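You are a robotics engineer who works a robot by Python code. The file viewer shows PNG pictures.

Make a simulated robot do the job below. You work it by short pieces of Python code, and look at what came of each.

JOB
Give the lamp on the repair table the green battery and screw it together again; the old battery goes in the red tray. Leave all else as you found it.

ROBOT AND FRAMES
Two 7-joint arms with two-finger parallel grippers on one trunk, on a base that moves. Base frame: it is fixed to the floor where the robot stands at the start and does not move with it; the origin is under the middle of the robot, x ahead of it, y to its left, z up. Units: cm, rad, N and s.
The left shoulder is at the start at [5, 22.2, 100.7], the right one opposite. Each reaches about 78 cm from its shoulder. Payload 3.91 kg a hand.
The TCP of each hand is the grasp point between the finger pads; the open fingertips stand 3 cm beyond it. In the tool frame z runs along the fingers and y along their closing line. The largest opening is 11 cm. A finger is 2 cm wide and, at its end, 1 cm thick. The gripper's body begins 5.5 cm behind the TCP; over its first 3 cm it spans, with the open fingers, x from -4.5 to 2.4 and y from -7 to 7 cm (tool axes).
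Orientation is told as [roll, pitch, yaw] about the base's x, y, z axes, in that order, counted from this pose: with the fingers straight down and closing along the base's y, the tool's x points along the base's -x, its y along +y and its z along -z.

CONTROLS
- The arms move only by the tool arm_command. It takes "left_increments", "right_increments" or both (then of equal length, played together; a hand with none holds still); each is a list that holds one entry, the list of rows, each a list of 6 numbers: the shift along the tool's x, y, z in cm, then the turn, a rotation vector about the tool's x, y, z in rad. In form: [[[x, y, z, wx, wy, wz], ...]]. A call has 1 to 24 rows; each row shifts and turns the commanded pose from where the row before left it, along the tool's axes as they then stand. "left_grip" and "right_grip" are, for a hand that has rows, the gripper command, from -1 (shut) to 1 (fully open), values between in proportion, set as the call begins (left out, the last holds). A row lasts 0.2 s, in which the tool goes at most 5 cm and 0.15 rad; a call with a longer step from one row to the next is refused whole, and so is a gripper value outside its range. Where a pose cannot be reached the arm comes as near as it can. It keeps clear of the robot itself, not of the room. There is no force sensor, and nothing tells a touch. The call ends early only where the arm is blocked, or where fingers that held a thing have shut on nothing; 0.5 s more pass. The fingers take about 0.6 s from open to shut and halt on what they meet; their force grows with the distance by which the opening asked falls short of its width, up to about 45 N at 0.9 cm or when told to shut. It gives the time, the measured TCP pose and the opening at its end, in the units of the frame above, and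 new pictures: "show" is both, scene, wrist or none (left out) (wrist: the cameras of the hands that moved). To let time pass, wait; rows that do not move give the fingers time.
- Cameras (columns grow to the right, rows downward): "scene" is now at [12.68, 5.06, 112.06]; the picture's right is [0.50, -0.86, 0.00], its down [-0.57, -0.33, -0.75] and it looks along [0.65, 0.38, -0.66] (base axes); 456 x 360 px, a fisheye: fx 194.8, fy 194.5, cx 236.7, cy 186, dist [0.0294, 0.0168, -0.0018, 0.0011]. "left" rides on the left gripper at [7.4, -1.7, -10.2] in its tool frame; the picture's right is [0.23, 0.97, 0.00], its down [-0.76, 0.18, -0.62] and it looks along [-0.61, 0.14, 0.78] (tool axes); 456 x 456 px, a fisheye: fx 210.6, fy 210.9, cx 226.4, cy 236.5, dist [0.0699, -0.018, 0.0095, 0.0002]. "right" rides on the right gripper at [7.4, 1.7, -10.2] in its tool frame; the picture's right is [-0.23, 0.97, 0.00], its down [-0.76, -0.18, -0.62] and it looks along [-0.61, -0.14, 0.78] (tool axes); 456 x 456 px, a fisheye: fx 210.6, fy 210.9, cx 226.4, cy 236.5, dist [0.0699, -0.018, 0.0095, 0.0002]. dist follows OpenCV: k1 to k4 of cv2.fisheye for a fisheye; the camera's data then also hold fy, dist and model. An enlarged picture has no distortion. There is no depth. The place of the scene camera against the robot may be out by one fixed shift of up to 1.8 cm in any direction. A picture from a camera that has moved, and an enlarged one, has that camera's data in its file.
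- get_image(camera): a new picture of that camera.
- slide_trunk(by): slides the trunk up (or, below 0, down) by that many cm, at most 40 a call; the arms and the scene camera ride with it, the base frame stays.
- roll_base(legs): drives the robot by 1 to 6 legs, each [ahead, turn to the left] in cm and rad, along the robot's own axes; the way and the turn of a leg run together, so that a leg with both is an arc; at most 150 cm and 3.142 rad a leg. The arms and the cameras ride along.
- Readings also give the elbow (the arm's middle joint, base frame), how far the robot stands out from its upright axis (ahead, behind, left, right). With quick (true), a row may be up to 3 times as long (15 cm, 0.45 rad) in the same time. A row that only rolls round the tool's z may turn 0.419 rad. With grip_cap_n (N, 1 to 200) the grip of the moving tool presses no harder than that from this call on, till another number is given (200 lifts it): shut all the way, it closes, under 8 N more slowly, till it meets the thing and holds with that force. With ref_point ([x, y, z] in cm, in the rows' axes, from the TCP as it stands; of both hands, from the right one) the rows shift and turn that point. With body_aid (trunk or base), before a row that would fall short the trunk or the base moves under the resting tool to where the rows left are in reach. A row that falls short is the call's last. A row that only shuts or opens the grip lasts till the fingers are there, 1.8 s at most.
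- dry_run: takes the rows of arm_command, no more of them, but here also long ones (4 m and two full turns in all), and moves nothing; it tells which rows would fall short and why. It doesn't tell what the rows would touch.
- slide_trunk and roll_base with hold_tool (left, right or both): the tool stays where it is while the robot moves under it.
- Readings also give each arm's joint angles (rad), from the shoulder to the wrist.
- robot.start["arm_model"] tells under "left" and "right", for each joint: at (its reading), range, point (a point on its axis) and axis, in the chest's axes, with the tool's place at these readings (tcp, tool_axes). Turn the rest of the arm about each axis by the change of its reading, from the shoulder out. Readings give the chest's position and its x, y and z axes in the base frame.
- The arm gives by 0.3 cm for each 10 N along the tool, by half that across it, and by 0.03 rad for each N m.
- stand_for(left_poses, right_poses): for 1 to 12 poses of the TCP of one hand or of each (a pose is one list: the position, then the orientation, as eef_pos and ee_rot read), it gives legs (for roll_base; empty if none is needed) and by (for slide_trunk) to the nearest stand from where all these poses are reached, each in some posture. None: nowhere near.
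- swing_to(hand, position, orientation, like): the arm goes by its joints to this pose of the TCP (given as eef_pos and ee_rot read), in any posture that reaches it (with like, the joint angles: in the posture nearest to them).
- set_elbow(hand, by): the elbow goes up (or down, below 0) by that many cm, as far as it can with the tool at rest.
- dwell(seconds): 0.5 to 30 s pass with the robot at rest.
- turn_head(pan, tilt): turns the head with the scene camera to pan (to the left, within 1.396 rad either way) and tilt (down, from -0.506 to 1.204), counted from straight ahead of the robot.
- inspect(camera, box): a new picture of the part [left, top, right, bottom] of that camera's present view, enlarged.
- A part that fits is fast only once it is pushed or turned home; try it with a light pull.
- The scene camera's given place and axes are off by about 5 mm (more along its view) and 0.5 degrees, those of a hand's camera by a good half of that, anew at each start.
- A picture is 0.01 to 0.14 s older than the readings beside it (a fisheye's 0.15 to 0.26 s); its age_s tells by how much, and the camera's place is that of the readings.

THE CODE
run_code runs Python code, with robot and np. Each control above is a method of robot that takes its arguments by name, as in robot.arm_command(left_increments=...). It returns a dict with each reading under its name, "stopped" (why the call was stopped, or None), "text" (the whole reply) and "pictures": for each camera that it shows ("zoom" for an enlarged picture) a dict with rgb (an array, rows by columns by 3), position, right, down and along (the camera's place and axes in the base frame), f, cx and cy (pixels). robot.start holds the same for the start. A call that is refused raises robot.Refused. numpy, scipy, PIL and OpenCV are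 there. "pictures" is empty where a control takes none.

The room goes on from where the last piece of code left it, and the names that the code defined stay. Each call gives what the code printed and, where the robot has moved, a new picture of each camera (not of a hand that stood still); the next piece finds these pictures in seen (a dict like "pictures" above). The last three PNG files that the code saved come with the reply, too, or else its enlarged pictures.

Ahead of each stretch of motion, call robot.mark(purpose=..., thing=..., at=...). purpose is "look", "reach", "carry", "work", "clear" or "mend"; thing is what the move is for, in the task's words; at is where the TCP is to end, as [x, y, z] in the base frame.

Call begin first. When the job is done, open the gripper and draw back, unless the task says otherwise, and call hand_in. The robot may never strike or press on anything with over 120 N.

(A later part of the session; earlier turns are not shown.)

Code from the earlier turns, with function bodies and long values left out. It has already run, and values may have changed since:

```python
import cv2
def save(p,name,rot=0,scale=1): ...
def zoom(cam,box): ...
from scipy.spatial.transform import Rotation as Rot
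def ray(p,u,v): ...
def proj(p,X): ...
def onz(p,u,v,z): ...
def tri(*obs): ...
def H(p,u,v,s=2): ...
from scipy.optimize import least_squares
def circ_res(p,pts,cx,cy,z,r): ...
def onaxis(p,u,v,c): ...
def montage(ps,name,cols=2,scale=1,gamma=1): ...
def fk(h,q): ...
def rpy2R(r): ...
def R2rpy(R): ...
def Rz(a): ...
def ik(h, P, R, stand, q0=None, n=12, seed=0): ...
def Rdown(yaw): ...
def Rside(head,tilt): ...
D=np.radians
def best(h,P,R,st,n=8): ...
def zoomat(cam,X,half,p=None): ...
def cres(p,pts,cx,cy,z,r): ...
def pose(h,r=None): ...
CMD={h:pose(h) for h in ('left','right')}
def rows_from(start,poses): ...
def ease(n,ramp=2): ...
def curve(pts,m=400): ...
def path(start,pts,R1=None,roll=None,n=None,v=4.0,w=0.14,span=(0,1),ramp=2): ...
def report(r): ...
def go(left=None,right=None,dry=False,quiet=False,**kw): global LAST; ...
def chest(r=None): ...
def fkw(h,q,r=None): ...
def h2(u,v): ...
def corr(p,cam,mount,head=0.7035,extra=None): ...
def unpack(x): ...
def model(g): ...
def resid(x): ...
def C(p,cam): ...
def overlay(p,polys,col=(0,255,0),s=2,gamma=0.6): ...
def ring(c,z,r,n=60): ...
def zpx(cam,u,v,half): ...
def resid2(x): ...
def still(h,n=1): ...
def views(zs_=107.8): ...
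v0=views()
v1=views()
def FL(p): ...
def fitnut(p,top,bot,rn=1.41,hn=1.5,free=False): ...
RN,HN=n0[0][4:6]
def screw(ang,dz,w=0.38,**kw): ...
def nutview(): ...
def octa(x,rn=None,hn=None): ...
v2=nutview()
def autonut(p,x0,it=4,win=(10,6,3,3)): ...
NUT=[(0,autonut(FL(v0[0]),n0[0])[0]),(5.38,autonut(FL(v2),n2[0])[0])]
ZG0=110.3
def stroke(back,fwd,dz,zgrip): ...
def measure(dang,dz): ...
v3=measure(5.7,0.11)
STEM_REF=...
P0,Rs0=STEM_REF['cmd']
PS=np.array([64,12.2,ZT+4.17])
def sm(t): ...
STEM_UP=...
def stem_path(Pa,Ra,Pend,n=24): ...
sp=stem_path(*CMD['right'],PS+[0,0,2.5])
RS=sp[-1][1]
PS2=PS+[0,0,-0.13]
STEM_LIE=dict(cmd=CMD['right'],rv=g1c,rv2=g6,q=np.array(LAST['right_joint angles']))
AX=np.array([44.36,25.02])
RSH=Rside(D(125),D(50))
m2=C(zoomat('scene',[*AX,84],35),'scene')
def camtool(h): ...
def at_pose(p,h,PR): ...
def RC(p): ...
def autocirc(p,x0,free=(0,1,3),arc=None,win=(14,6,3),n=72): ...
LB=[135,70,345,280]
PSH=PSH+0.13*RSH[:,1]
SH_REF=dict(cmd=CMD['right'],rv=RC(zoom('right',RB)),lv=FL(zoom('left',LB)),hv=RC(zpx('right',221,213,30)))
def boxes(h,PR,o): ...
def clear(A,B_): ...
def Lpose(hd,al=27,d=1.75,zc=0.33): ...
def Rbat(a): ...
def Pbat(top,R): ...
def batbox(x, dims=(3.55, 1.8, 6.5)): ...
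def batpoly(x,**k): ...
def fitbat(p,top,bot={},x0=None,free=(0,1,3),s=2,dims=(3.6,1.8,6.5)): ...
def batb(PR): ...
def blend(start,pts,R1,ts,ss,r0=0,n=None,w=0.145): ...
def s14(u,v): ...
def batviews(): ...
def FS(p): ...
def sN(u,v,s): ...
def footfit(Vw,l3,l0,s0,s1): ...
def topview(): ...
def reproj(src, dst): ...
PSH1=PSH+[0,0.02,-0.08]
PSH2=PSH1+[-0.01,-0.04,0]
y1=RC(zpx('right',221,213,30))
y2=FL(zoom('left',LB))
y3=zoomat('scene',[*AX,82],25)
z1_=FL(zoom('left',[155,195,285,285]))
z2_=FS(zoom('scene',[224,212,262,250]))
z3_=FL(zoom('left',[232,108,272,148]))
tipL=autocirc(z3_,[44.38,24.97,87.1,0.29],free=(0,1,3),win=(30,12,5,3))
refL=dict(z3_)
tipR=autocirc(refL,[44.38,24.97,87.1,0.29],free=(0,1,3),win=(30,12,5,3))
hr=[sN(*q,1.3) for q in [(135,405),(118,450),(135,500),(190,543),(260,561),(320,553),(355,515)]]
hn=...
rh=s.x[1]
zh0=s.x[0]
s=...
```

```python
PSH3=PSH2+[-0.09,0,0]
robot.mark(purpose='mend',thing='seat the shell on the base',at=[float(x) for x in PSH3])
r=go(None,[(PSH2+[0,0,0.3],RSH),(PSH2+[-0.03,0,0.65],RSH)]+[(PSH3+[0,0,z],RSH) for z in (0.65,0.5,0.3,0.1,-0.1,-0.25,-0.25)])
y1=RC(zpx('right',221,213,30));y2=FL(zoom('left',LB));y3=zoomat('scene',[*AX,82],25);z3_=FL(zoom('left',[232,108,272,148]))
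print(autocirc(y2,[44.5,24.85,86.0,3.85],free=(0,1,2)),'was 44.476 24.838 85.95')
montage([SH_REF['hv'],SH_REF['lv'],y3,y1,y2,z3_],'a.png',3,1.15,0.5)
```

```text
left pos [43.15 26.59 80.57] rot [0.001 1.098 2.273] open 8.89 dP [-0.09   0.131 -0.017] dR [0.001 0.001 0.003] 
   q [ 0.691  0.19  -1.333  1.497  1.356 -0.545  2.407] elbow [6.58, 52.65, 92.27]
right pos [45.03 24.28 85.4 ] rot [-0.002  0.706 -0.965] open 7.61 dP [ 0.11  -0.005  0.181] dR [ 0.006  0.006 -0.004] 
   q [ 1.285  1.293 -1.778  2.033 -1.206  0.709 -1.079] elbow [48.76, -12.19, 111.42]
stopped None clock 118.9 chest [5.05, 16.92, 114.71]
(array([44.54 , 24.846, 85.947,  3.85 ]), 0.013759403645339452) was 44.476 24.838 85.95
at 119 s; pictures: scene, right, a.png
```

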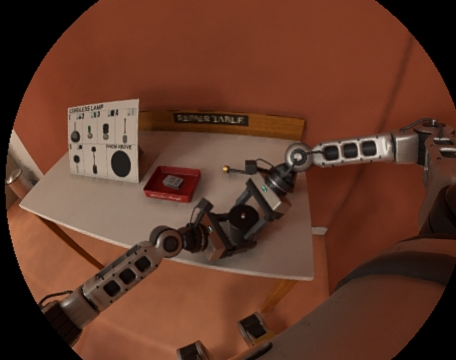

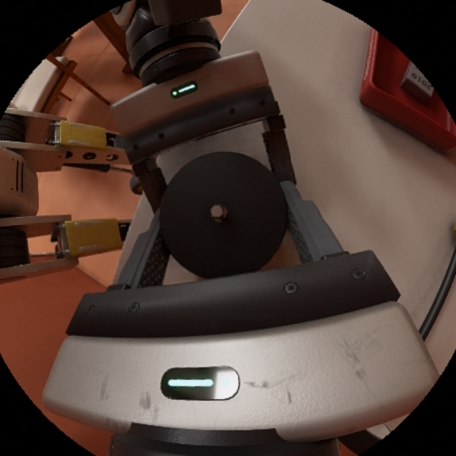

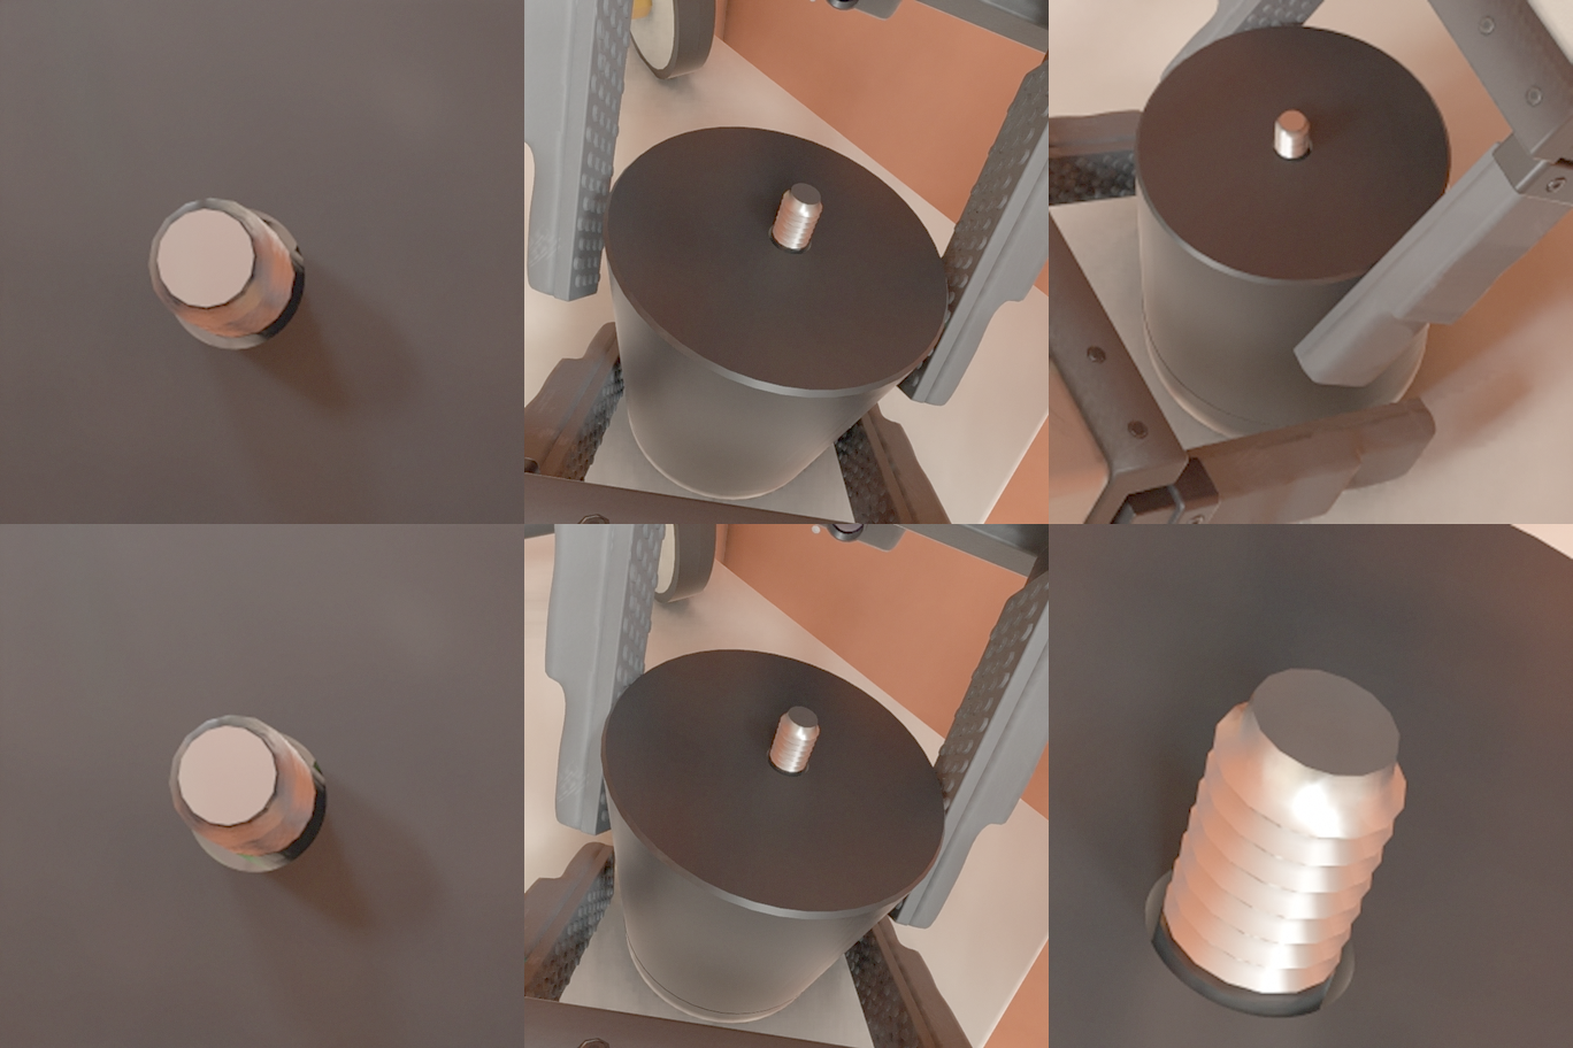

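```python
robot.mark(purpose='work',thing='press the shell home',at=[float(x) for x in PSH3])
r=go(None,[(PSH3+[0,0,z],RSH) for z in (-0.6,-0.6)],quiet=True)
sa=FL(zoom('left',[155,195,285,285]));sb=zoom('scene',[224,212,262,250])
robot.mark(purpose='clear',thing='lamp shell',at=[float(x) for x in PSH3])
r=go(still('left'),[(PSH3+[0,0,-0.1],RSH)]*4,left_grip=-1,right_grip=1,grip_cap_n=45)
sc_=FL(zoom('left',[155,195,285,285]));sd_=zoom('scene',[224,212,262,250]);y2=FL(zoom('left',LB))
print(autocirc(y2,[44.5,24.85,86.0,3.85],free=(0,1,2)),'was 44.476 24.838 85.95')
montage([sa,sb,sc_,sd_],'a.png',2,1.4,0.5)
```

```text
left pos [43.19 26.48 80.55] rot [-0.001  1.098  2.269] open 7.62 dP [-0.05   0.021 -0.037] dR [0.001 0.001 0.001] 
   q [ 0.691  0.192 -1.333  1.497  1.354 -0.545  2.405] elbow [6.71, 52.49, 92.11]
right pos [45.01 24.31 85.36] rot [-0.002  0.706 -0.965] open 11.01 dP [ 0.09   0.025 -0.009] dR [ 0.006  0.006 -0.004] 
   q [ 1.283  1.293 -1.777  2.035 -1.21   0.707 -1.077] elbow [48.76, -12.19, 111.42]
stopped None clock 120.3 chest [5.09, 16.93, 114.69]
(array([44.509, 24.816, 85.967,  3.85 ]), 0.004582231922514612) was 44.476 24.838 85.95
at 120 s; pictures: scene, right, left, a.png
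```

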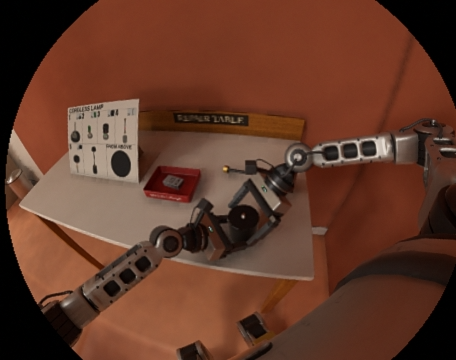

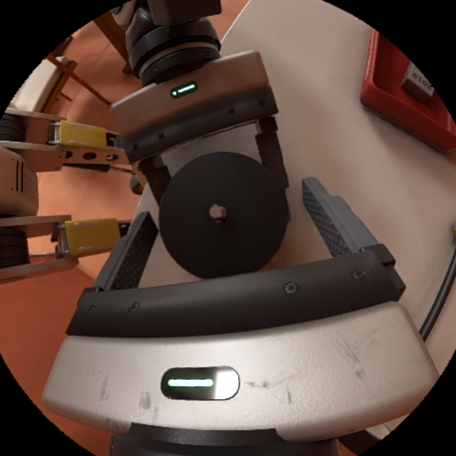

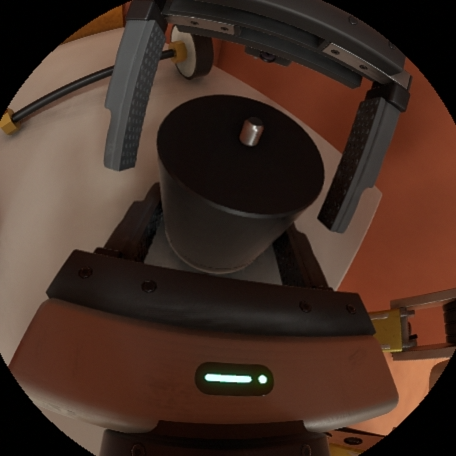

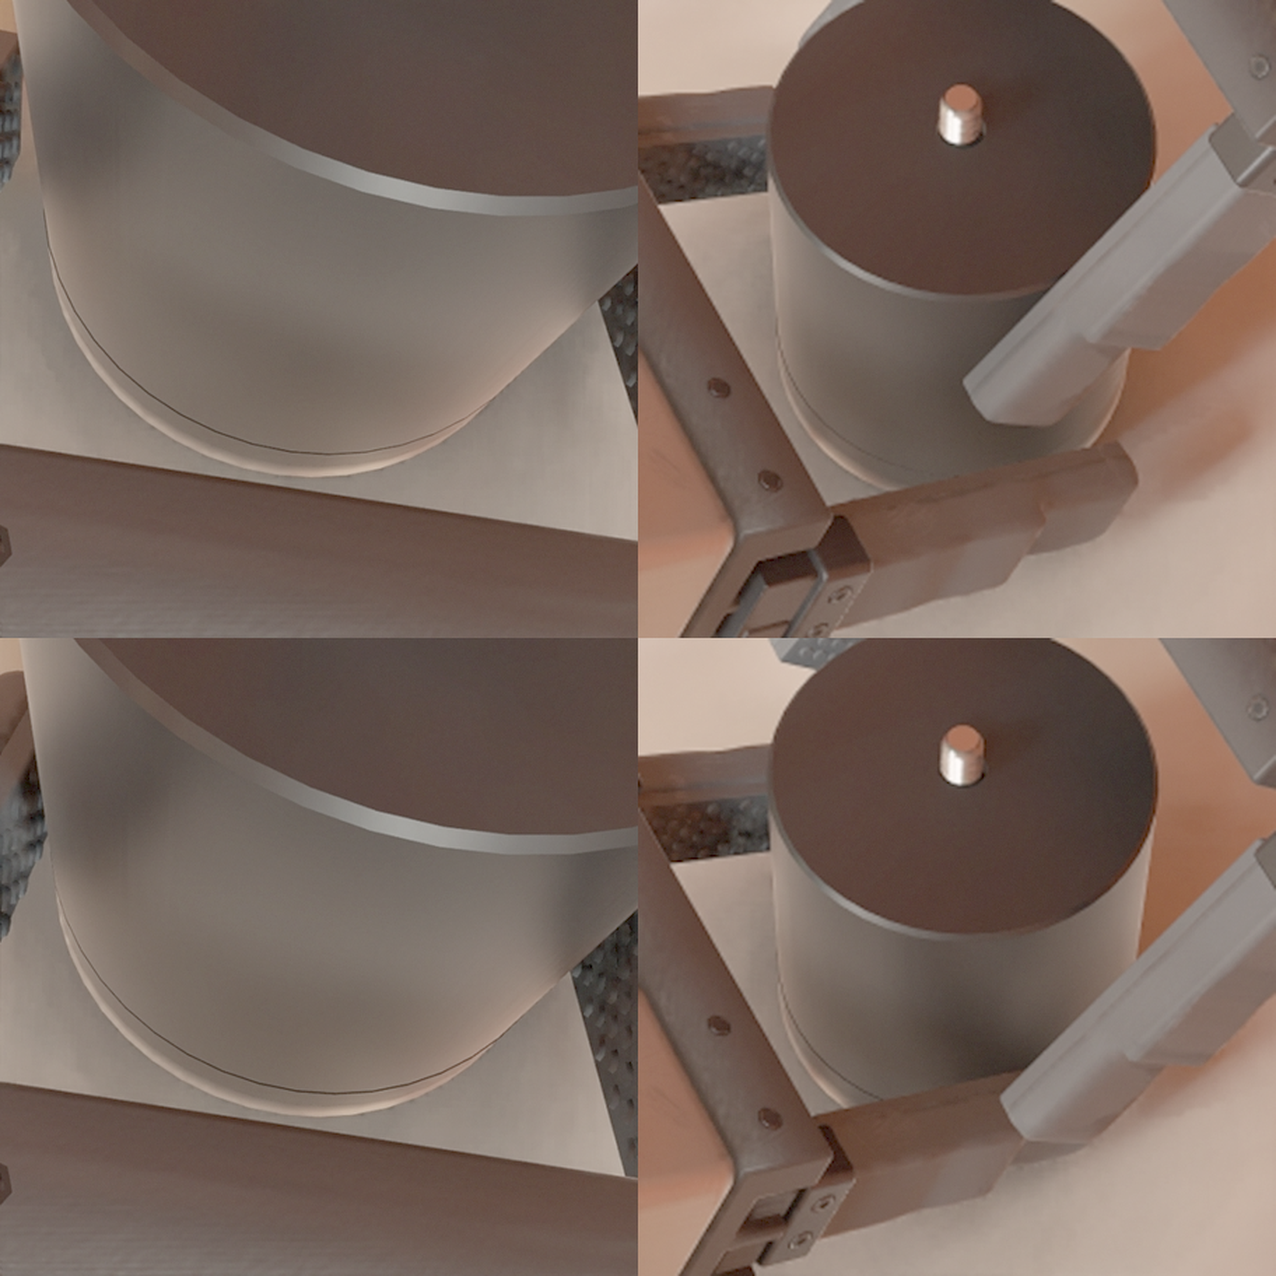

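```python
RD=Rdown(0);PD=np.array([0,0,110.3])
def inhand_head(p):
    x,e=autocirc(at_pose(p,'right',(PD,RD)),[0,0,110.8,3.98],free=(0,1,2),arc=(D(-115),D(100)),win=(12,6,3));return RD.T@(x[:3]-PD),e
def inhand_nut(p,a0=0.2):
    q=at_pose(p,'right',(PD,RD));c0=onz(q,224,244,87.5);x,e=autonut(q,[*c0,a0+np.pi]);c1=onz(q,*proj(q,x[:3])[0],87.49);return RD.T@(c1-PD),x[3]-np.pi,e
for nm,p in (('first',v0[3]),('turned',v1[3]),('ref',STEM_REF['rv2']),('lie',STEM_LIE['rv2'])): print(nm,inhand_head(p))
for nm,p in (('ref',STEM_REF['rv']),('up',STEM_UP['rv']),('lie',STEM_LIE['rv'])): print(nm,inhand_nut(p))
Pa=CMD['right'][0]
rp=path(CMD['right'],[Pa-6*RSH[:,2]+[0,0,3],PS2+[-6,2,15],PS2+[0,-0.5,7],PS2],RS,v=3.2,span=(0.15,0.85))+[(PS2,RS)]
d=go(None,rp,dry=True);assert 'every row' in d['text']
robot.mark(purpose='reach',thing='lamp stem with head',at=[float(x) for x in PS2])
r=go(None,rp)
h1=zpx('right',226,140,30);h2_=zpx('right',228,200,95)
print('now',inhand_head(h2_),inhand_nut(h1))
montage([STEM_LIE['rv'],STEM_LIE['rv2'],h1,h2_],'a.png',2,1,0.6)
```

```text
first (array([-0.221,  0.051, -0.648]), 0.02085706591213743)
turned (array([-0.201,  0.085, -0.663]), 0.023788692461370387)
ref (array([-0.124,  0.065, -0.536]), 0.015163957812613704)
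lie (array([-0.254,  0.021, -0.529]), 0.009145021471040238)
ref (array([ 0.06 ,  0.114, 22.81 ]), np.float64(0.21545100393138616), 0.27754857246598186)
up (array([ 0.061,  0.118, 22.81 ]), np.float64(0.20566803137699718), 0.23272326177551286)
lie (array([-0.003,  0.072, 22.81 ]), np.float64(0.20579571098459315), 0.27500072385110347)
15 rows: every row is in reach
left pos [43.18 26.49 80.55] rot [-0.001  1.098  2.269] open 7.62 dP [-0.06   0.031 -0.037] dR [0.001 0.001 0.001] 
   q [ 0.691  0.192 -1.333  1.497  1.354 -0.543  2.405] elbow [6.7, 52.44, 92.11]
right pos [64.01 12.29 82.05] rot [ 0.994  1.353 -0.743] open 11.01 dP [ 0.01   0.09  -0.029] dR [ 0.003  0.003 -0.003] 
   q [ 1.019  1.306 -2.079  1.29   0.869  1.093 -2.909] elbow [47.29, -13.42, 109.0]
stopped None clock 123.5 chest [5.09, 16.94, 114.72]
now (array([-0.172,  0.032, -0.374]), 0.008202942942786118) (array([ 0.145,  0.129, 22.81 ]), np.float64(0.20760240828971677), 0.31319525750068317)
at 124 s; pictures: scene, right, a.png
```

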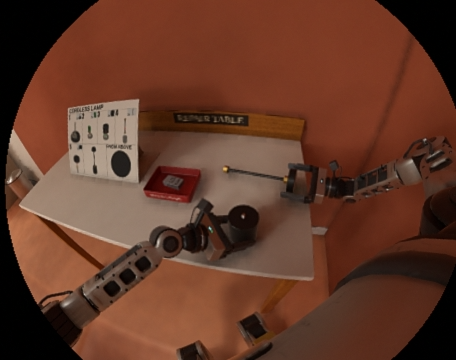

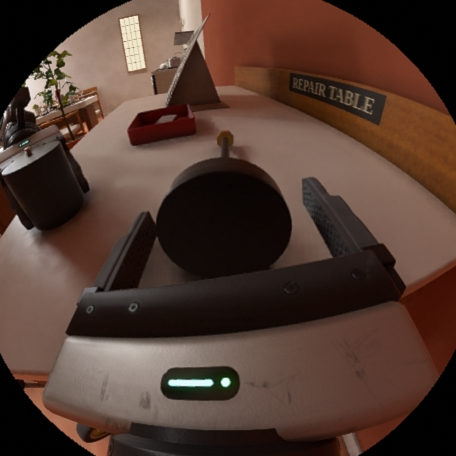

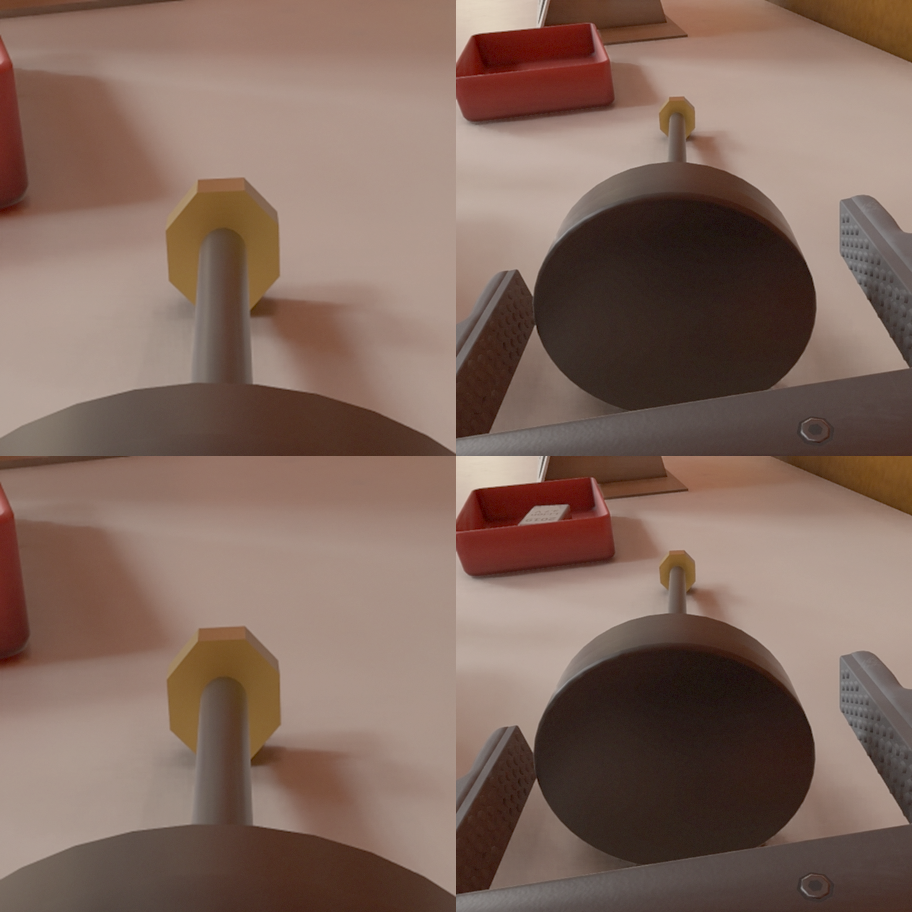

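```python
r=go(None,still('right'),right_grip=-1,grip_cap_n=45,quiet=True);print(r['right_opening'])
assert 7.6<r['right_opening']<8.1
back=sp[::-1]+[STEM_UP['cmd']]
rp=[(PS+[0,0,0.8],RS)]+back+[(P0+[0,0,1.5],Rs0),(P0+[0,0,1.3],Rs0),(P0+[0,0,1.3],Rs0)]
d=go(None,rp[::2]+[rp[-1]],dry=True);assert 'every row' in d['text']
robot.mark(purpose='carry',thing='lamp stem with head',at=[float(x) for x in P0])
r=go(None,rp)
def stemviews(): return dict(cmd=CMD['right'],rv=zpx('right',226,140,30),rv2=zpx('right',228,200,95),sv=FS(zoom('scene',[226,197,262,233])),lv=FL(zoom('left',[190,45,330,185])))
SV=stemviews();print('in hand',inhand_head(SV['rv2']),inhand_nut(SV['rv']))
nn=autonut(SV['lv'],STEM_REF['nut']+[0,0,1.2,0],win=(16,10,6,3,3));print('nut',nn,'ref',STEM_REF['nut'],'up',autonut(STEM_UP['lv'],STEM_REF['nut']+[0,0,2.15,0],win=(16,10,6,3,3)))
zt_=FL(zoom('left',[232,108,272,148]));print('rod tip',autocirc(zt_,[44.38,24.97,87.1,0.29],free=(0,1,3),win=(30,12,5,3)),'ref',tipR)
montage([overlay(SV['lv'],octa(nn[0])),overlay(SV['sv'],octa(nn[0])),overlay(SV['rv'],[])],'a.png',3,0.6)
```

```text
7.9
16 rows: every row is in reach
left pos [43.19 26.48 80.55] rot [-0.002  1.098  2.269] open 7.62 dP [-0.05   0.021 -0.037] dR [0.002 0.    0.002] 
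   q [ 0.689  0.19  -1.333  1.496  1.356 -0.545  2.403] elbow [6.7, 52.44, 92.11]
right pos [ 44.43  24.95 112.27] rot [-0.001 -0.001  1.531] open 7.9 dP [ 0.104 -0.121  0.045] dR [ 0.002 -0.001 -0.003] 
   q [ 1.998  0.901 -1.482  2.019 -1.138  1.826 -2.782] elbow [51.43, -1.7, 123.02]
stopped None clock 131.0 chest [4.98, 17.08, 114.56]
in hand (array([-0.183,  0.072, -0.44 ]), 0.017810909103546324) (array([ 0.133,  0.132, 22.81 ]), np.float64(0.208929055086164), 0.2563574560979624)
nut (array([44.419, 24.885, 89.23 , 16.781]), 0.7472054014342069) ref [44.348 24.95  88.035 16.662] up (array([44.265, 24.968, 90.287, 16.671]), 0.9912992324668191)
rod tip (array([44.4  , 24.938, 87.1  ,  0.303]), 0.0015309368394034462) ref (array([44.401, 24.947, 87.1  ,  0.302]), 0.0031170602781959156)
at 131 s; pictures: scene, right, a.png
```

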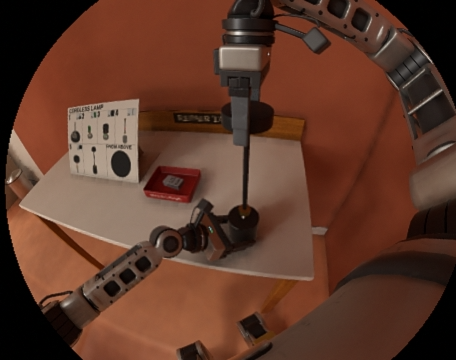

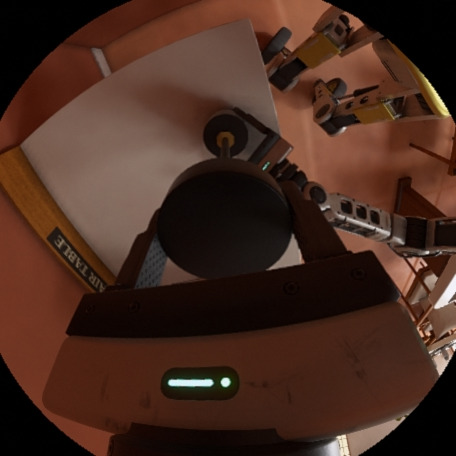

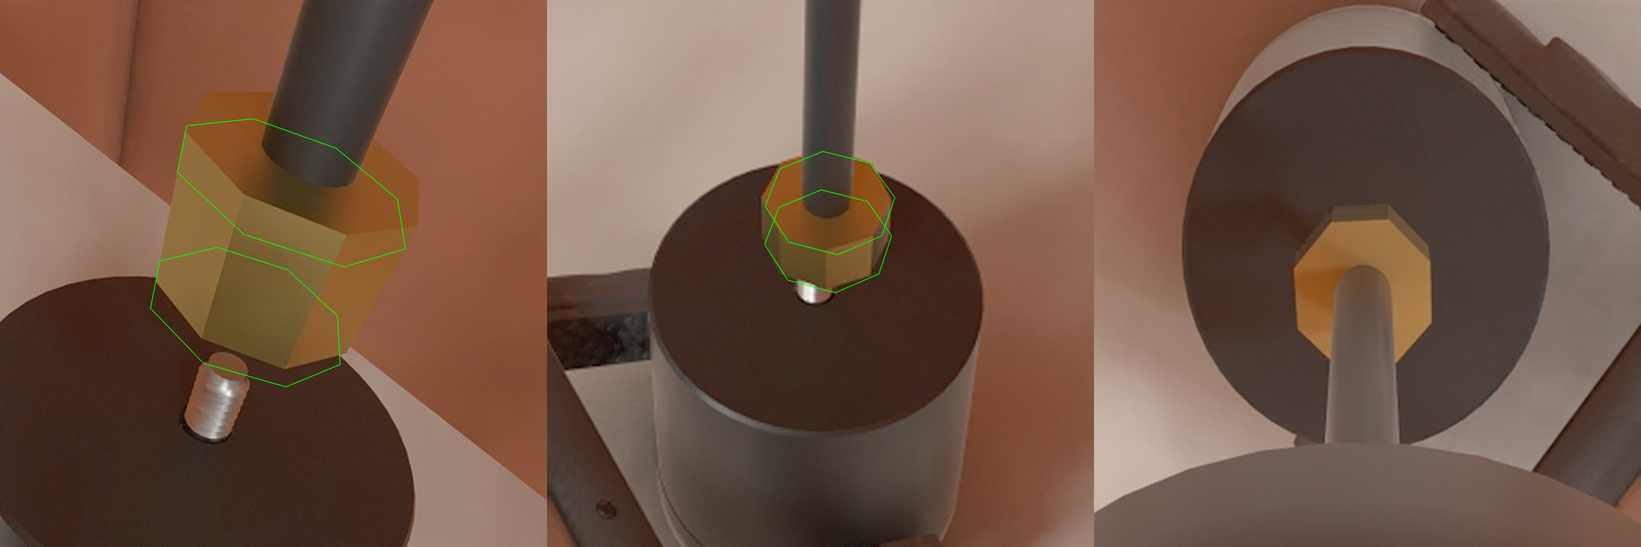

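```python
k=2/1.2
m_=fitnut(SV['lv'],{i:(q[0]*k,q[1]*k) for i,q in enumerate([(205,92),(186,131),(243,193),(345,235),(418,225),(419,181)])},{i+1:(q[0]*k,q[1]*k) for i,q in enumerate([(156,281),(203,338),(286,368),(346,352)])},RN,HN);print(m_)
nn=autonut(SV['lv'],m_[0],win=(4,3,3));print('nut',nn)
print('engaged',[n[1] for n in NUT])
montage([overlay(SV['lv'],octa(nn[0])),overlay(SV['sv'],[])],'a.png',2,0.9)
montage([overlay(reproj(STEM_REF['sv'],SV['sv']) if False else dict(SV['sv'],rgb=reproj(STEM_REF['sv'],SV['sv'])),[])],'b.png',1,0.9)
```

```text
(array([44.415, 24.816, 89.471,  0.17 ]), np.float64(1.2354978674022334))
nut (array([44.418, 24.816, 89.476,  0.184]), 0.7211086928128729)
engaged [array([44.377, 24.977, 87.492, -0.327]), array([44.38 , 24.974, 87.594, -0.513]), array([44.382, 24.973, 87.709,  5.243]), array([44.384, 24.963, 87.817, 10.946]), array([44.348, 24.95 , 88.035, 16.662])]
at 131 s; pictures: a.png, b.png
```

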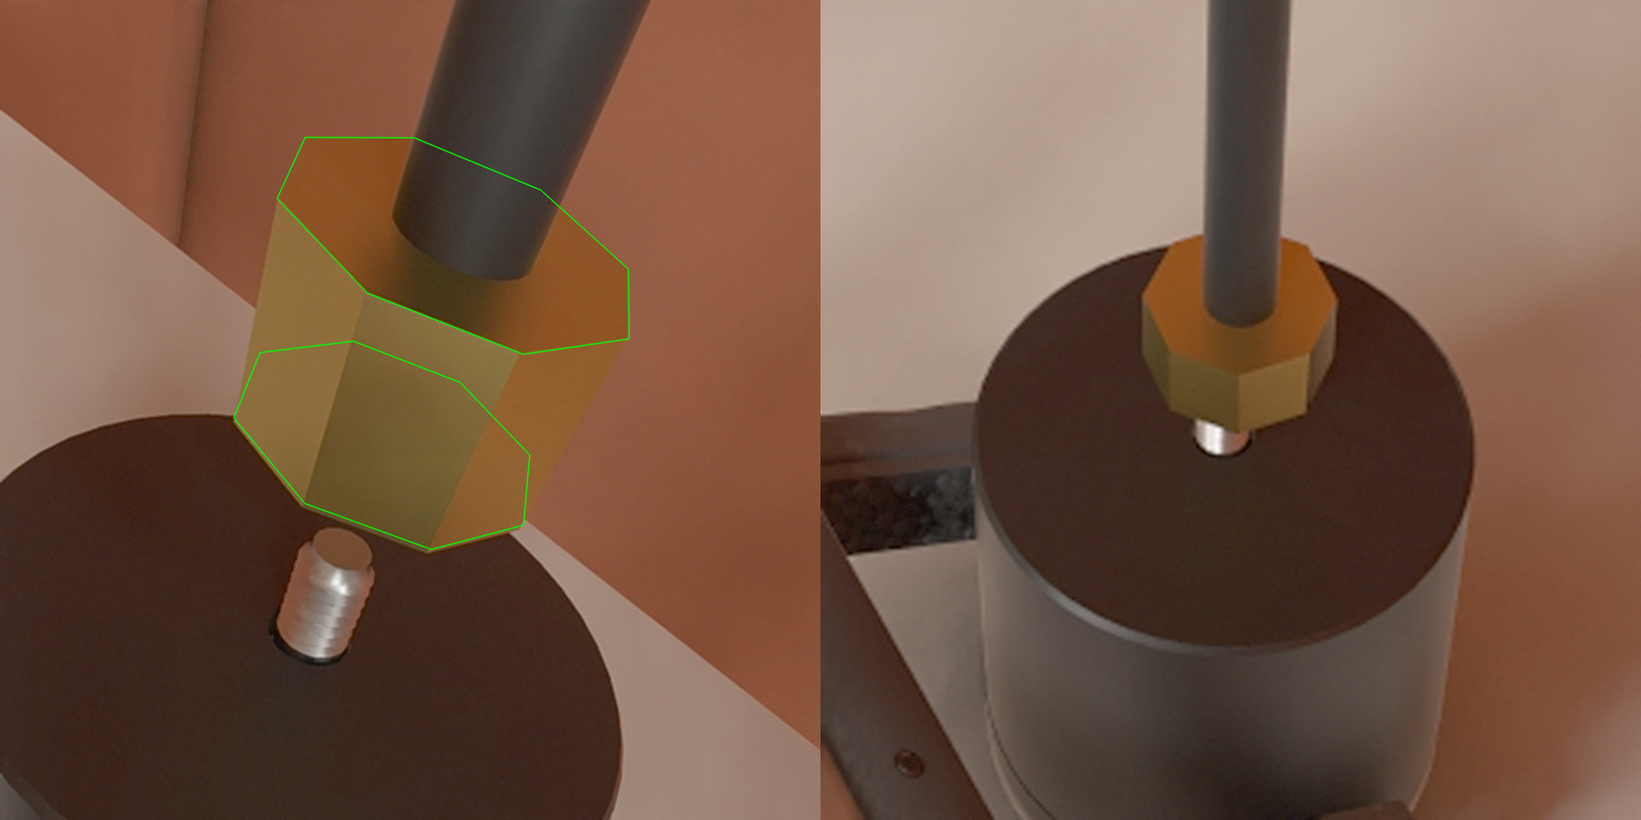

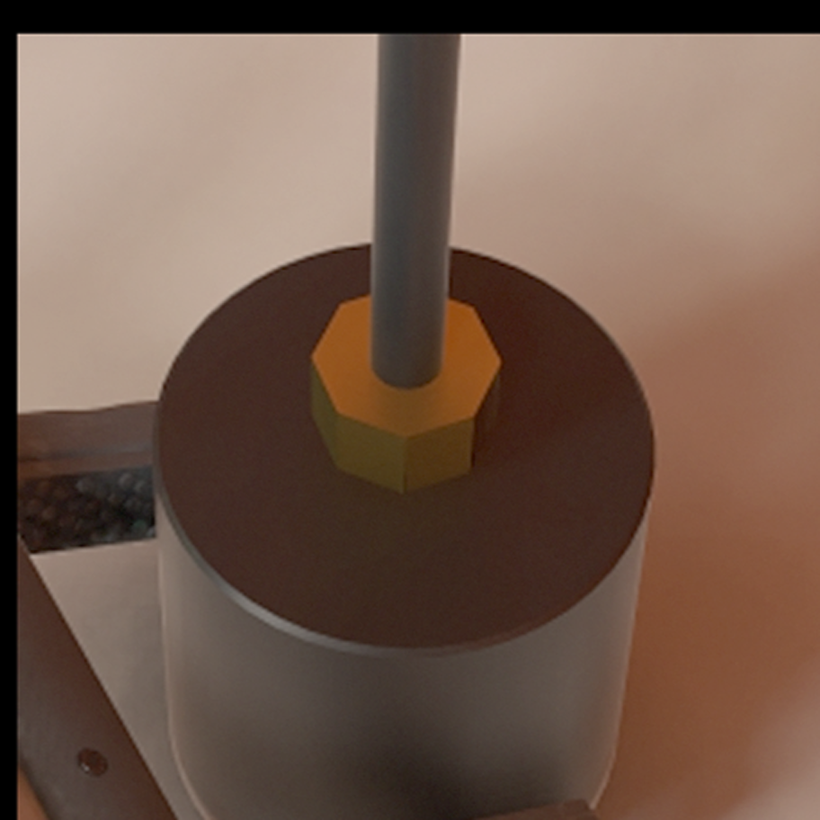

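```python
a=onz(SV['sv'],*sN(419,300,1.8),89.43);b=onz(SV['sv'],*sN(406,361,1.8),88.035);print('scene now-ref',a-b)
off_s=(a-b)[:2]+STEM_REF['nut'][:2]-[44.38,24.965];off_l=nn[0][:2]-[44.38,24.965];print(off_s,off_l)
cor=-np.array([0.7*off_l[0]+0.3*off_s[0],0.5*off_l[1]+0.5*off_s[1],0]);P1=P0+cor;print(cor)
robot.mark(purpose='work',thing='set the stem on the rod',at=[float(x) for x in P1])
r=go(None,[(P1+[0,0,z],Rs0) for z in (1.1,0.8,0.55,0.3,0.1,-0.1,-0.3,-0.45,-0.45)])
v=nutview();nn=min((autonut(v,[44.38,24.965,z,0.18]) for z in (87.85,87.95,88.1,88.3,88.5)),key=lambda s:s[1]);print(nn,'rise',nn[0][2]-NUT[0][1][2])
save(overlay(v,octa(nn[0]),gamma=0.5),'a.png')
```

```text
scene now-ref [ 0.075 -0.14   1.395]
[ 0.043 -0.154] [ 0.038 -0.149]
[-0.039  0.152 -0.   ]
left pos [43.19 26.48 80.55] rot [-0.001  1.098  2.271] open 7.62 dP [-0.05   0.021 -0.037] dR [0.001 0.001 0.003] 
   q [ 0.689  0.19  -1.332  1.494  1.356 -0.545  2.402] elbow [6.69, 52.5, 92.18]
right pos [ 44.49  25.03 110.86] rot [ 0.001 -0.005  1.529] open 7.9 dP [ 0.203 -0.193  0.385] dR [ 0.006  0.001 -0.005] 
   q [ 1.967  0.911 -1.491  2.044 -1.168  1.799 -2.777] elbow [51.39, -1.99, 122.77]
stopped None clock 132.9 chest [4.94, 17.07, 114.57]
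(array([44.394, 24.962, 87.87 ,  0.171]), 0.5029128715179737) rise 0.37769943593926314
at 133 s; pictures: scene, right, a.png
```

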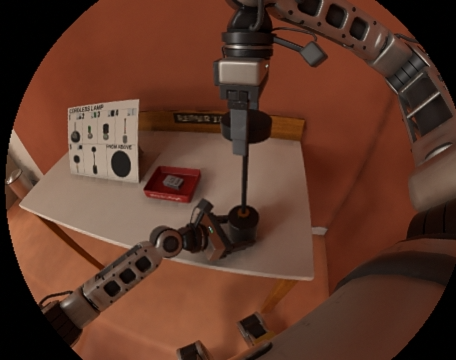

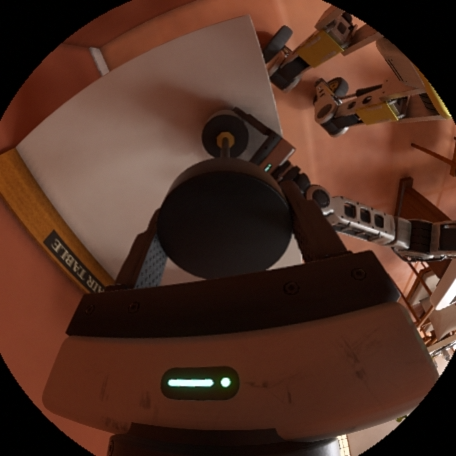

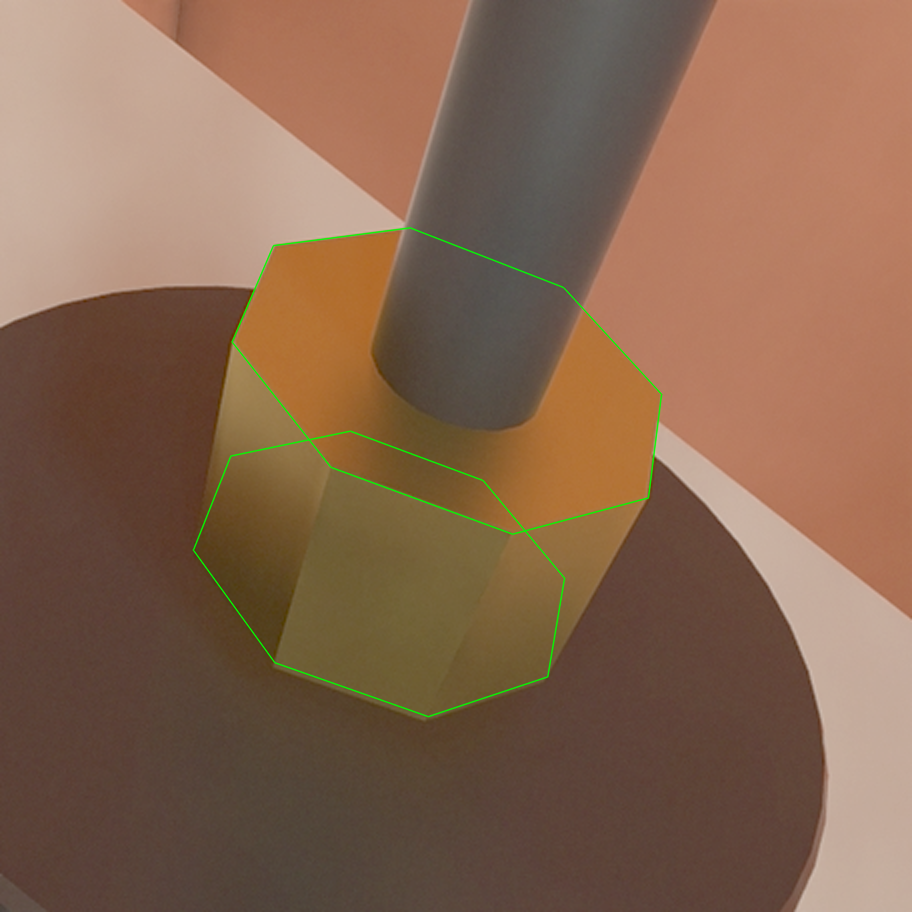

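```python
NUT.append((6*np.pi,nn[0]))
robot.mark(purpose='work',thing='screw the lamp together',at=[float(P0[0]),float(P0[1]),110.3])
Pe=P0+[0,0,-0.48]
r=go(None,path(CMD['right'],[Pe],roll=5.7,w=0.3,ramp=2))
v=measure(-5.7,-0.113)
```

```text
left pos [43.19 26.47 80.56] rot [-0.005  1.098  2.267] open 7.62 dP [-0.05   0.011 -0.027] dR [ 0.003 -0.001  0.003] 
   q [ 0.689  0.19  -1.333  1.496  1.354 -0.543  2.402] elbow [6.69, 52.5, 92.18]
right pos [ 44.36  25.04 110.76] rot [-0.002 -0.005  2.11 ] open 7.9 dP [ 0.034 -0.031  0.315] dR [ 0.007  0.001 -0.007] 
   q [ 2.538  0.815 -2.178  2.053 -0.951  1.452  2.737] elbow [46.52, -3.92, 131.86]
stopped None clock 137.7 chest [4.96, 17.08, 114.59]
turned 13.14955592153876 nut (array([44.43 , 24.908, 87.734, -5.484]), 0.4102904962108225) rise 0.24168272427219506 lag -0.04500369451165831
at 138 s; pictures: scene, right, a.png
```

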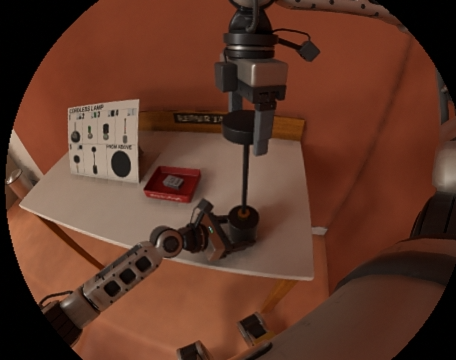

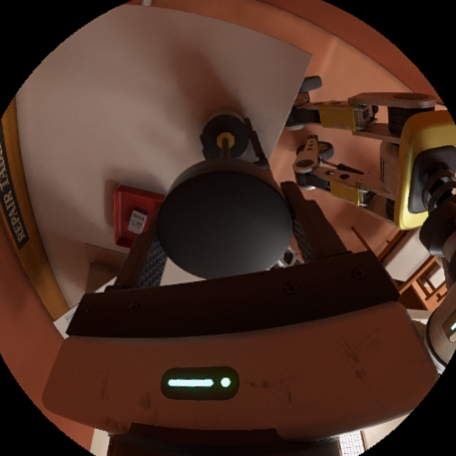

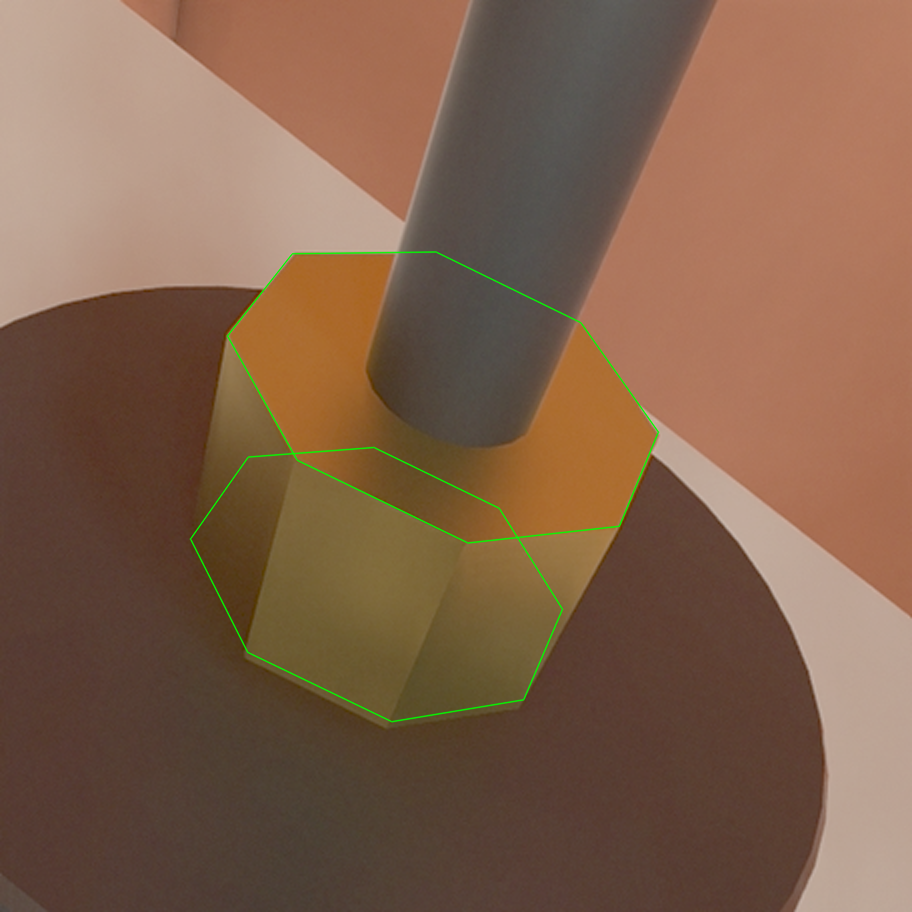

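```python
for i,rise in enumerate((0.26,0.15)):
    r=stroke(-5.7,5.7,-0.2,ZG0+rise)
    v=measure(-5.7,-0.113)
    d=NUT[-1][1][2]-NUT[-2][1][2]
    if r['stopped'] or not -0.16<d<-0.07: break
```

```text
left pos [43.19 26.48 80.55] rot [-0.002  1.099  2.268] open 7.62 dP [-0.05   0.021 -0.037] dR [ 0.001 -0.     0.001] 
   q [ 0.689  0.192 -1.332  1.497  1.354 -0.545  2.403] elbow [6.75, 52.97, 91.86]
right pos [ 44.43  24.98 110.44] rot [-0.002 -0.002  2.114] open 7.89 dP [ 0.104 -0.091  0.08 ] dR [ 0.004 -0.001 -0.003] 
   q [ 2.519  0.822 -2.161  2.053 -0.963  1.461  2.74 ] elbow [46.76, -3.47, 131.22]
stopped None clock 145.8 chest [4.94, 17.03, 114.64]
turned 7.449555921538759 nut (array([ 44.396,  24.963,  87.649, -11.226]), 0.6495937364427334) rise 0.1570074593462465 lag 0.042647047658519455
left pos [43.19 26.48 80.55] rot [-0.002  1.099  2.268] open 7.62 dP [-0.05   0.021 -0.037] dR [ 0.001 -0.     0.001] 
   q [ 0.689  0.192 -1.333  1.497  1.354 -0.545  2.403] elbow [6.65, 52.67, 91.73]
right pos [ 44.5   24.99 110.54] rot [-0.001 -0.001  2.115] open 7.84 dP [ 0.174 -0.081  0.29 ] dR [ 0.003 -0.    -0.002] 
   q [ 2.51   0.822 -2.152  2.051 -0.965  1.468  2.74 ] elbow [47.0, -4.08, 131.3]
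stopped None clock 154.1 chest [5.07, 17.1, 114.68]
turned 1.749555921538759 nut (array([ 44.394,  24.975,  87.542, -16.941]), 0.6063906409302551) rise 0.049654258304997256 lag 0.015254804749879725
at 154 s; pictures: scene, a.png
```

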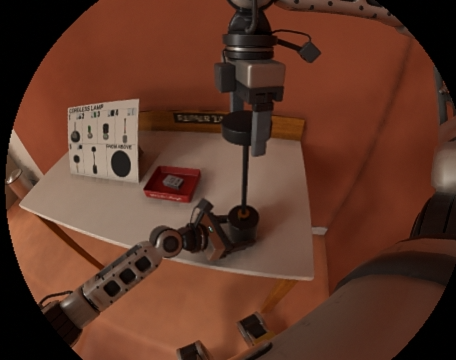

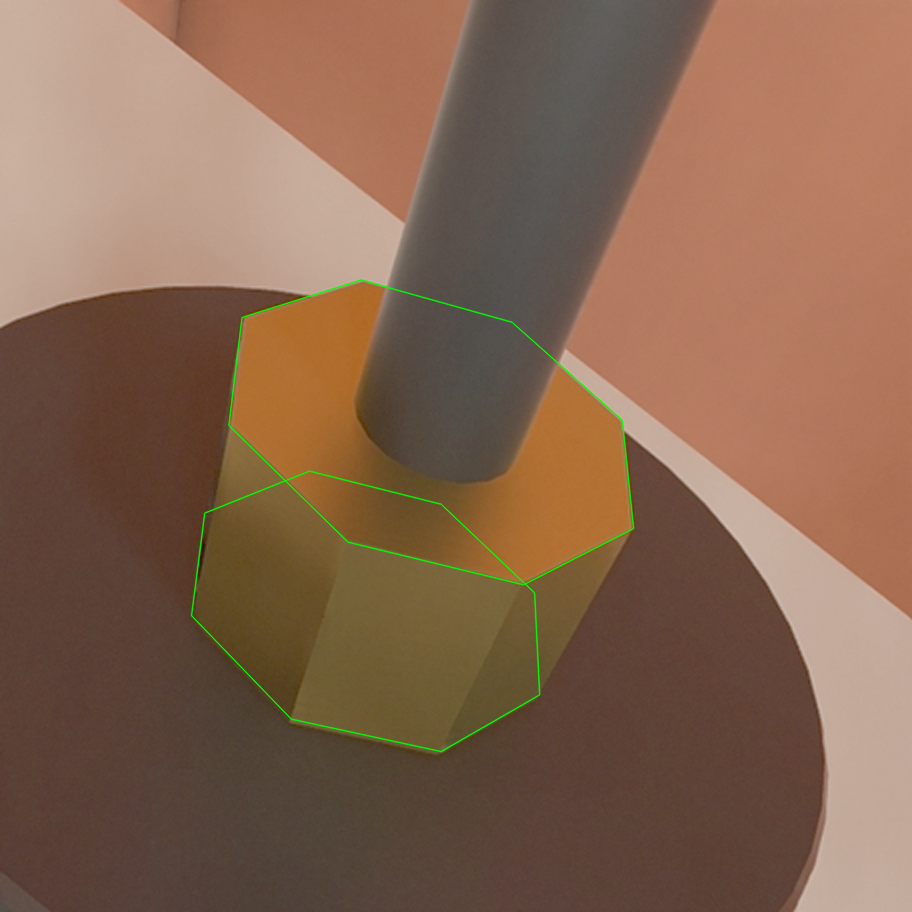

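```python
P=CMD['right'][0].copy();P[2]=ZG0+0.04
go(None,still('right')+path(CMD['right'],[P],roll=-3.8,w=0.41,ramp=1),right_grip=0.8,quiet=True)
go(None,still('right'),right_grip=-1,grip_cap_n=20,quiet=True)
a=path(CMD['right'],[P+[0,0,-0.1]],roll=1.5,w=0.3,ramp=1);b=path(a[-1],[P+[0,0,-0.12]],roll=0.6,w=0.1,ramp=0)
r=go(None,a+b+[b[-1]])
v=measure(-2.1,-0.04)
```

```text
left pos [43.1  26.47 80.56] rot [0.001 1.096 2.265] open 7.62 dP [-0.14   0.011 -0.027] dR [ 0.002  0.003 -0.005] 
   q [ 0.693  0.19  -1.332  1.494  1.367 -0.548  2.393] elbow [6.84, 52.33, 92.16]
right pos [ 44.41  24.97 110.55] rot [ 0.     0.    -2.458] open 7.95 dP [ 0.084 -0.101  0.33 ] dR [ 0.001 -0.     0.008] 
   q [ 2.325  0.881 -1.923  2.051 -1.049  1.587  1.107] elbow [49.13, -3.29, 128.23]
stopped None clock 161.8 chest [5.03, 16.97, 114.57]
turned -0.35044407846124104 nut (array([ 44.408,  24.964,  87.501, -19.023]), 0.47604614434330733) rise 0.009518945557289271 lag -0.01806263661995189
at 162 s; pictures: scene, right, a.png
```

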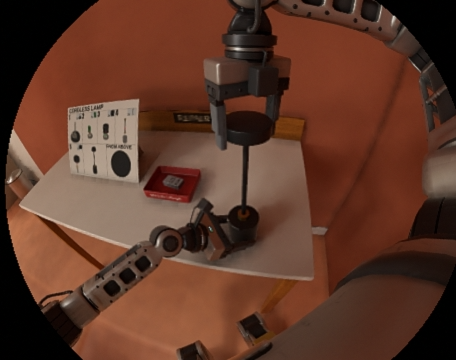

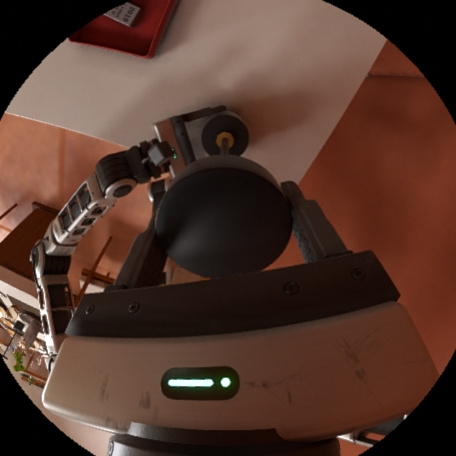

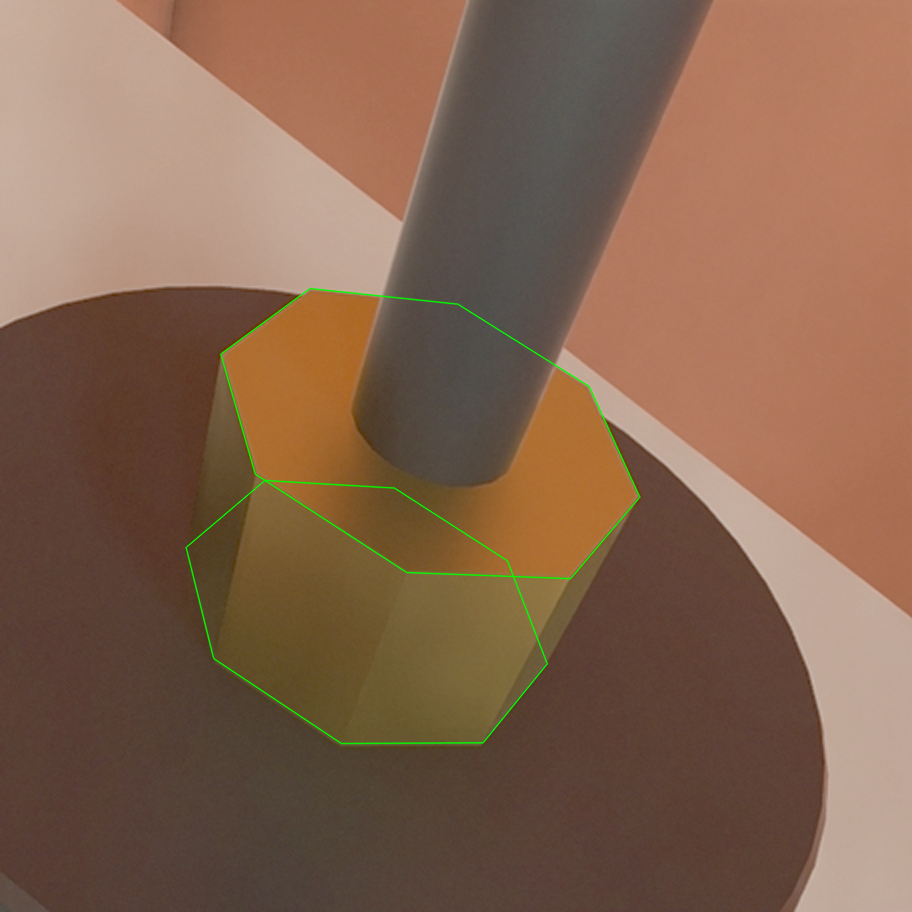

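```python
def leftbg(): return zoom('left',[165,10,235,80])
bg0=leftbg();vprev=v
b=path(CMD['right'],[CMD['right'][0]+[0,0,0.1]],roll=0.24,w=0.06,ramp=0)
r=go(None,b+[b[-1]])
v=measure(-0.24,0.0)
def shift(a,b,sl):
    g=lambda p:cv2.cvtColor(np.asarray(p['rgb']),cv2.COLOR_RGB2GRAY).astype(np.float32)[sl]
    pa,pb=g(a).mean(0),g(b).mean(0);return int(np.argmin(pa)),int(np.argmin(pb))
print('wall corner col',shift(vprev,v,np.s_[0:15,70:110]),shift(v3,v2,np.s_[0:15,70:110]))
```

```text
left pos [43.11 26.48 80.57] rot [-0.002  1.095  2.26 ] open 7.62 dP [-0.13   0.021 -0.017] dR [ 0.004  0.002 -0.007] 
   q [ 0.695  0.19  -1.332  1.492  1.372 -0.552  2.388] elbow [6.84, 52.33, 92.16]
right pos [ 44.4   24.96 110.55] rot [ 0.001  0.001 -2.692] open 7.95 dP [ 0.074 -0.111  0.23 ] dR [ 0.001 -0.001  0.014] 
   q [ 2.342  0.878 -1.944  2.051 -1.04   1.576  1.337] elbow [48.83, -3.5, 128.2]
stopped None clock 163.0 chest [5.06, 16.98, 114.57]
turned -0.590444078461241 nut (array([ 44.413,  24.953,  87.491, -19.269]), 0.436285444364811) rise -0.0005938732473396158 lag 0.005369536553295973
wall corner col (17, 14) (19, 20)
at 163 s; pictures: scene, right, a.png
```

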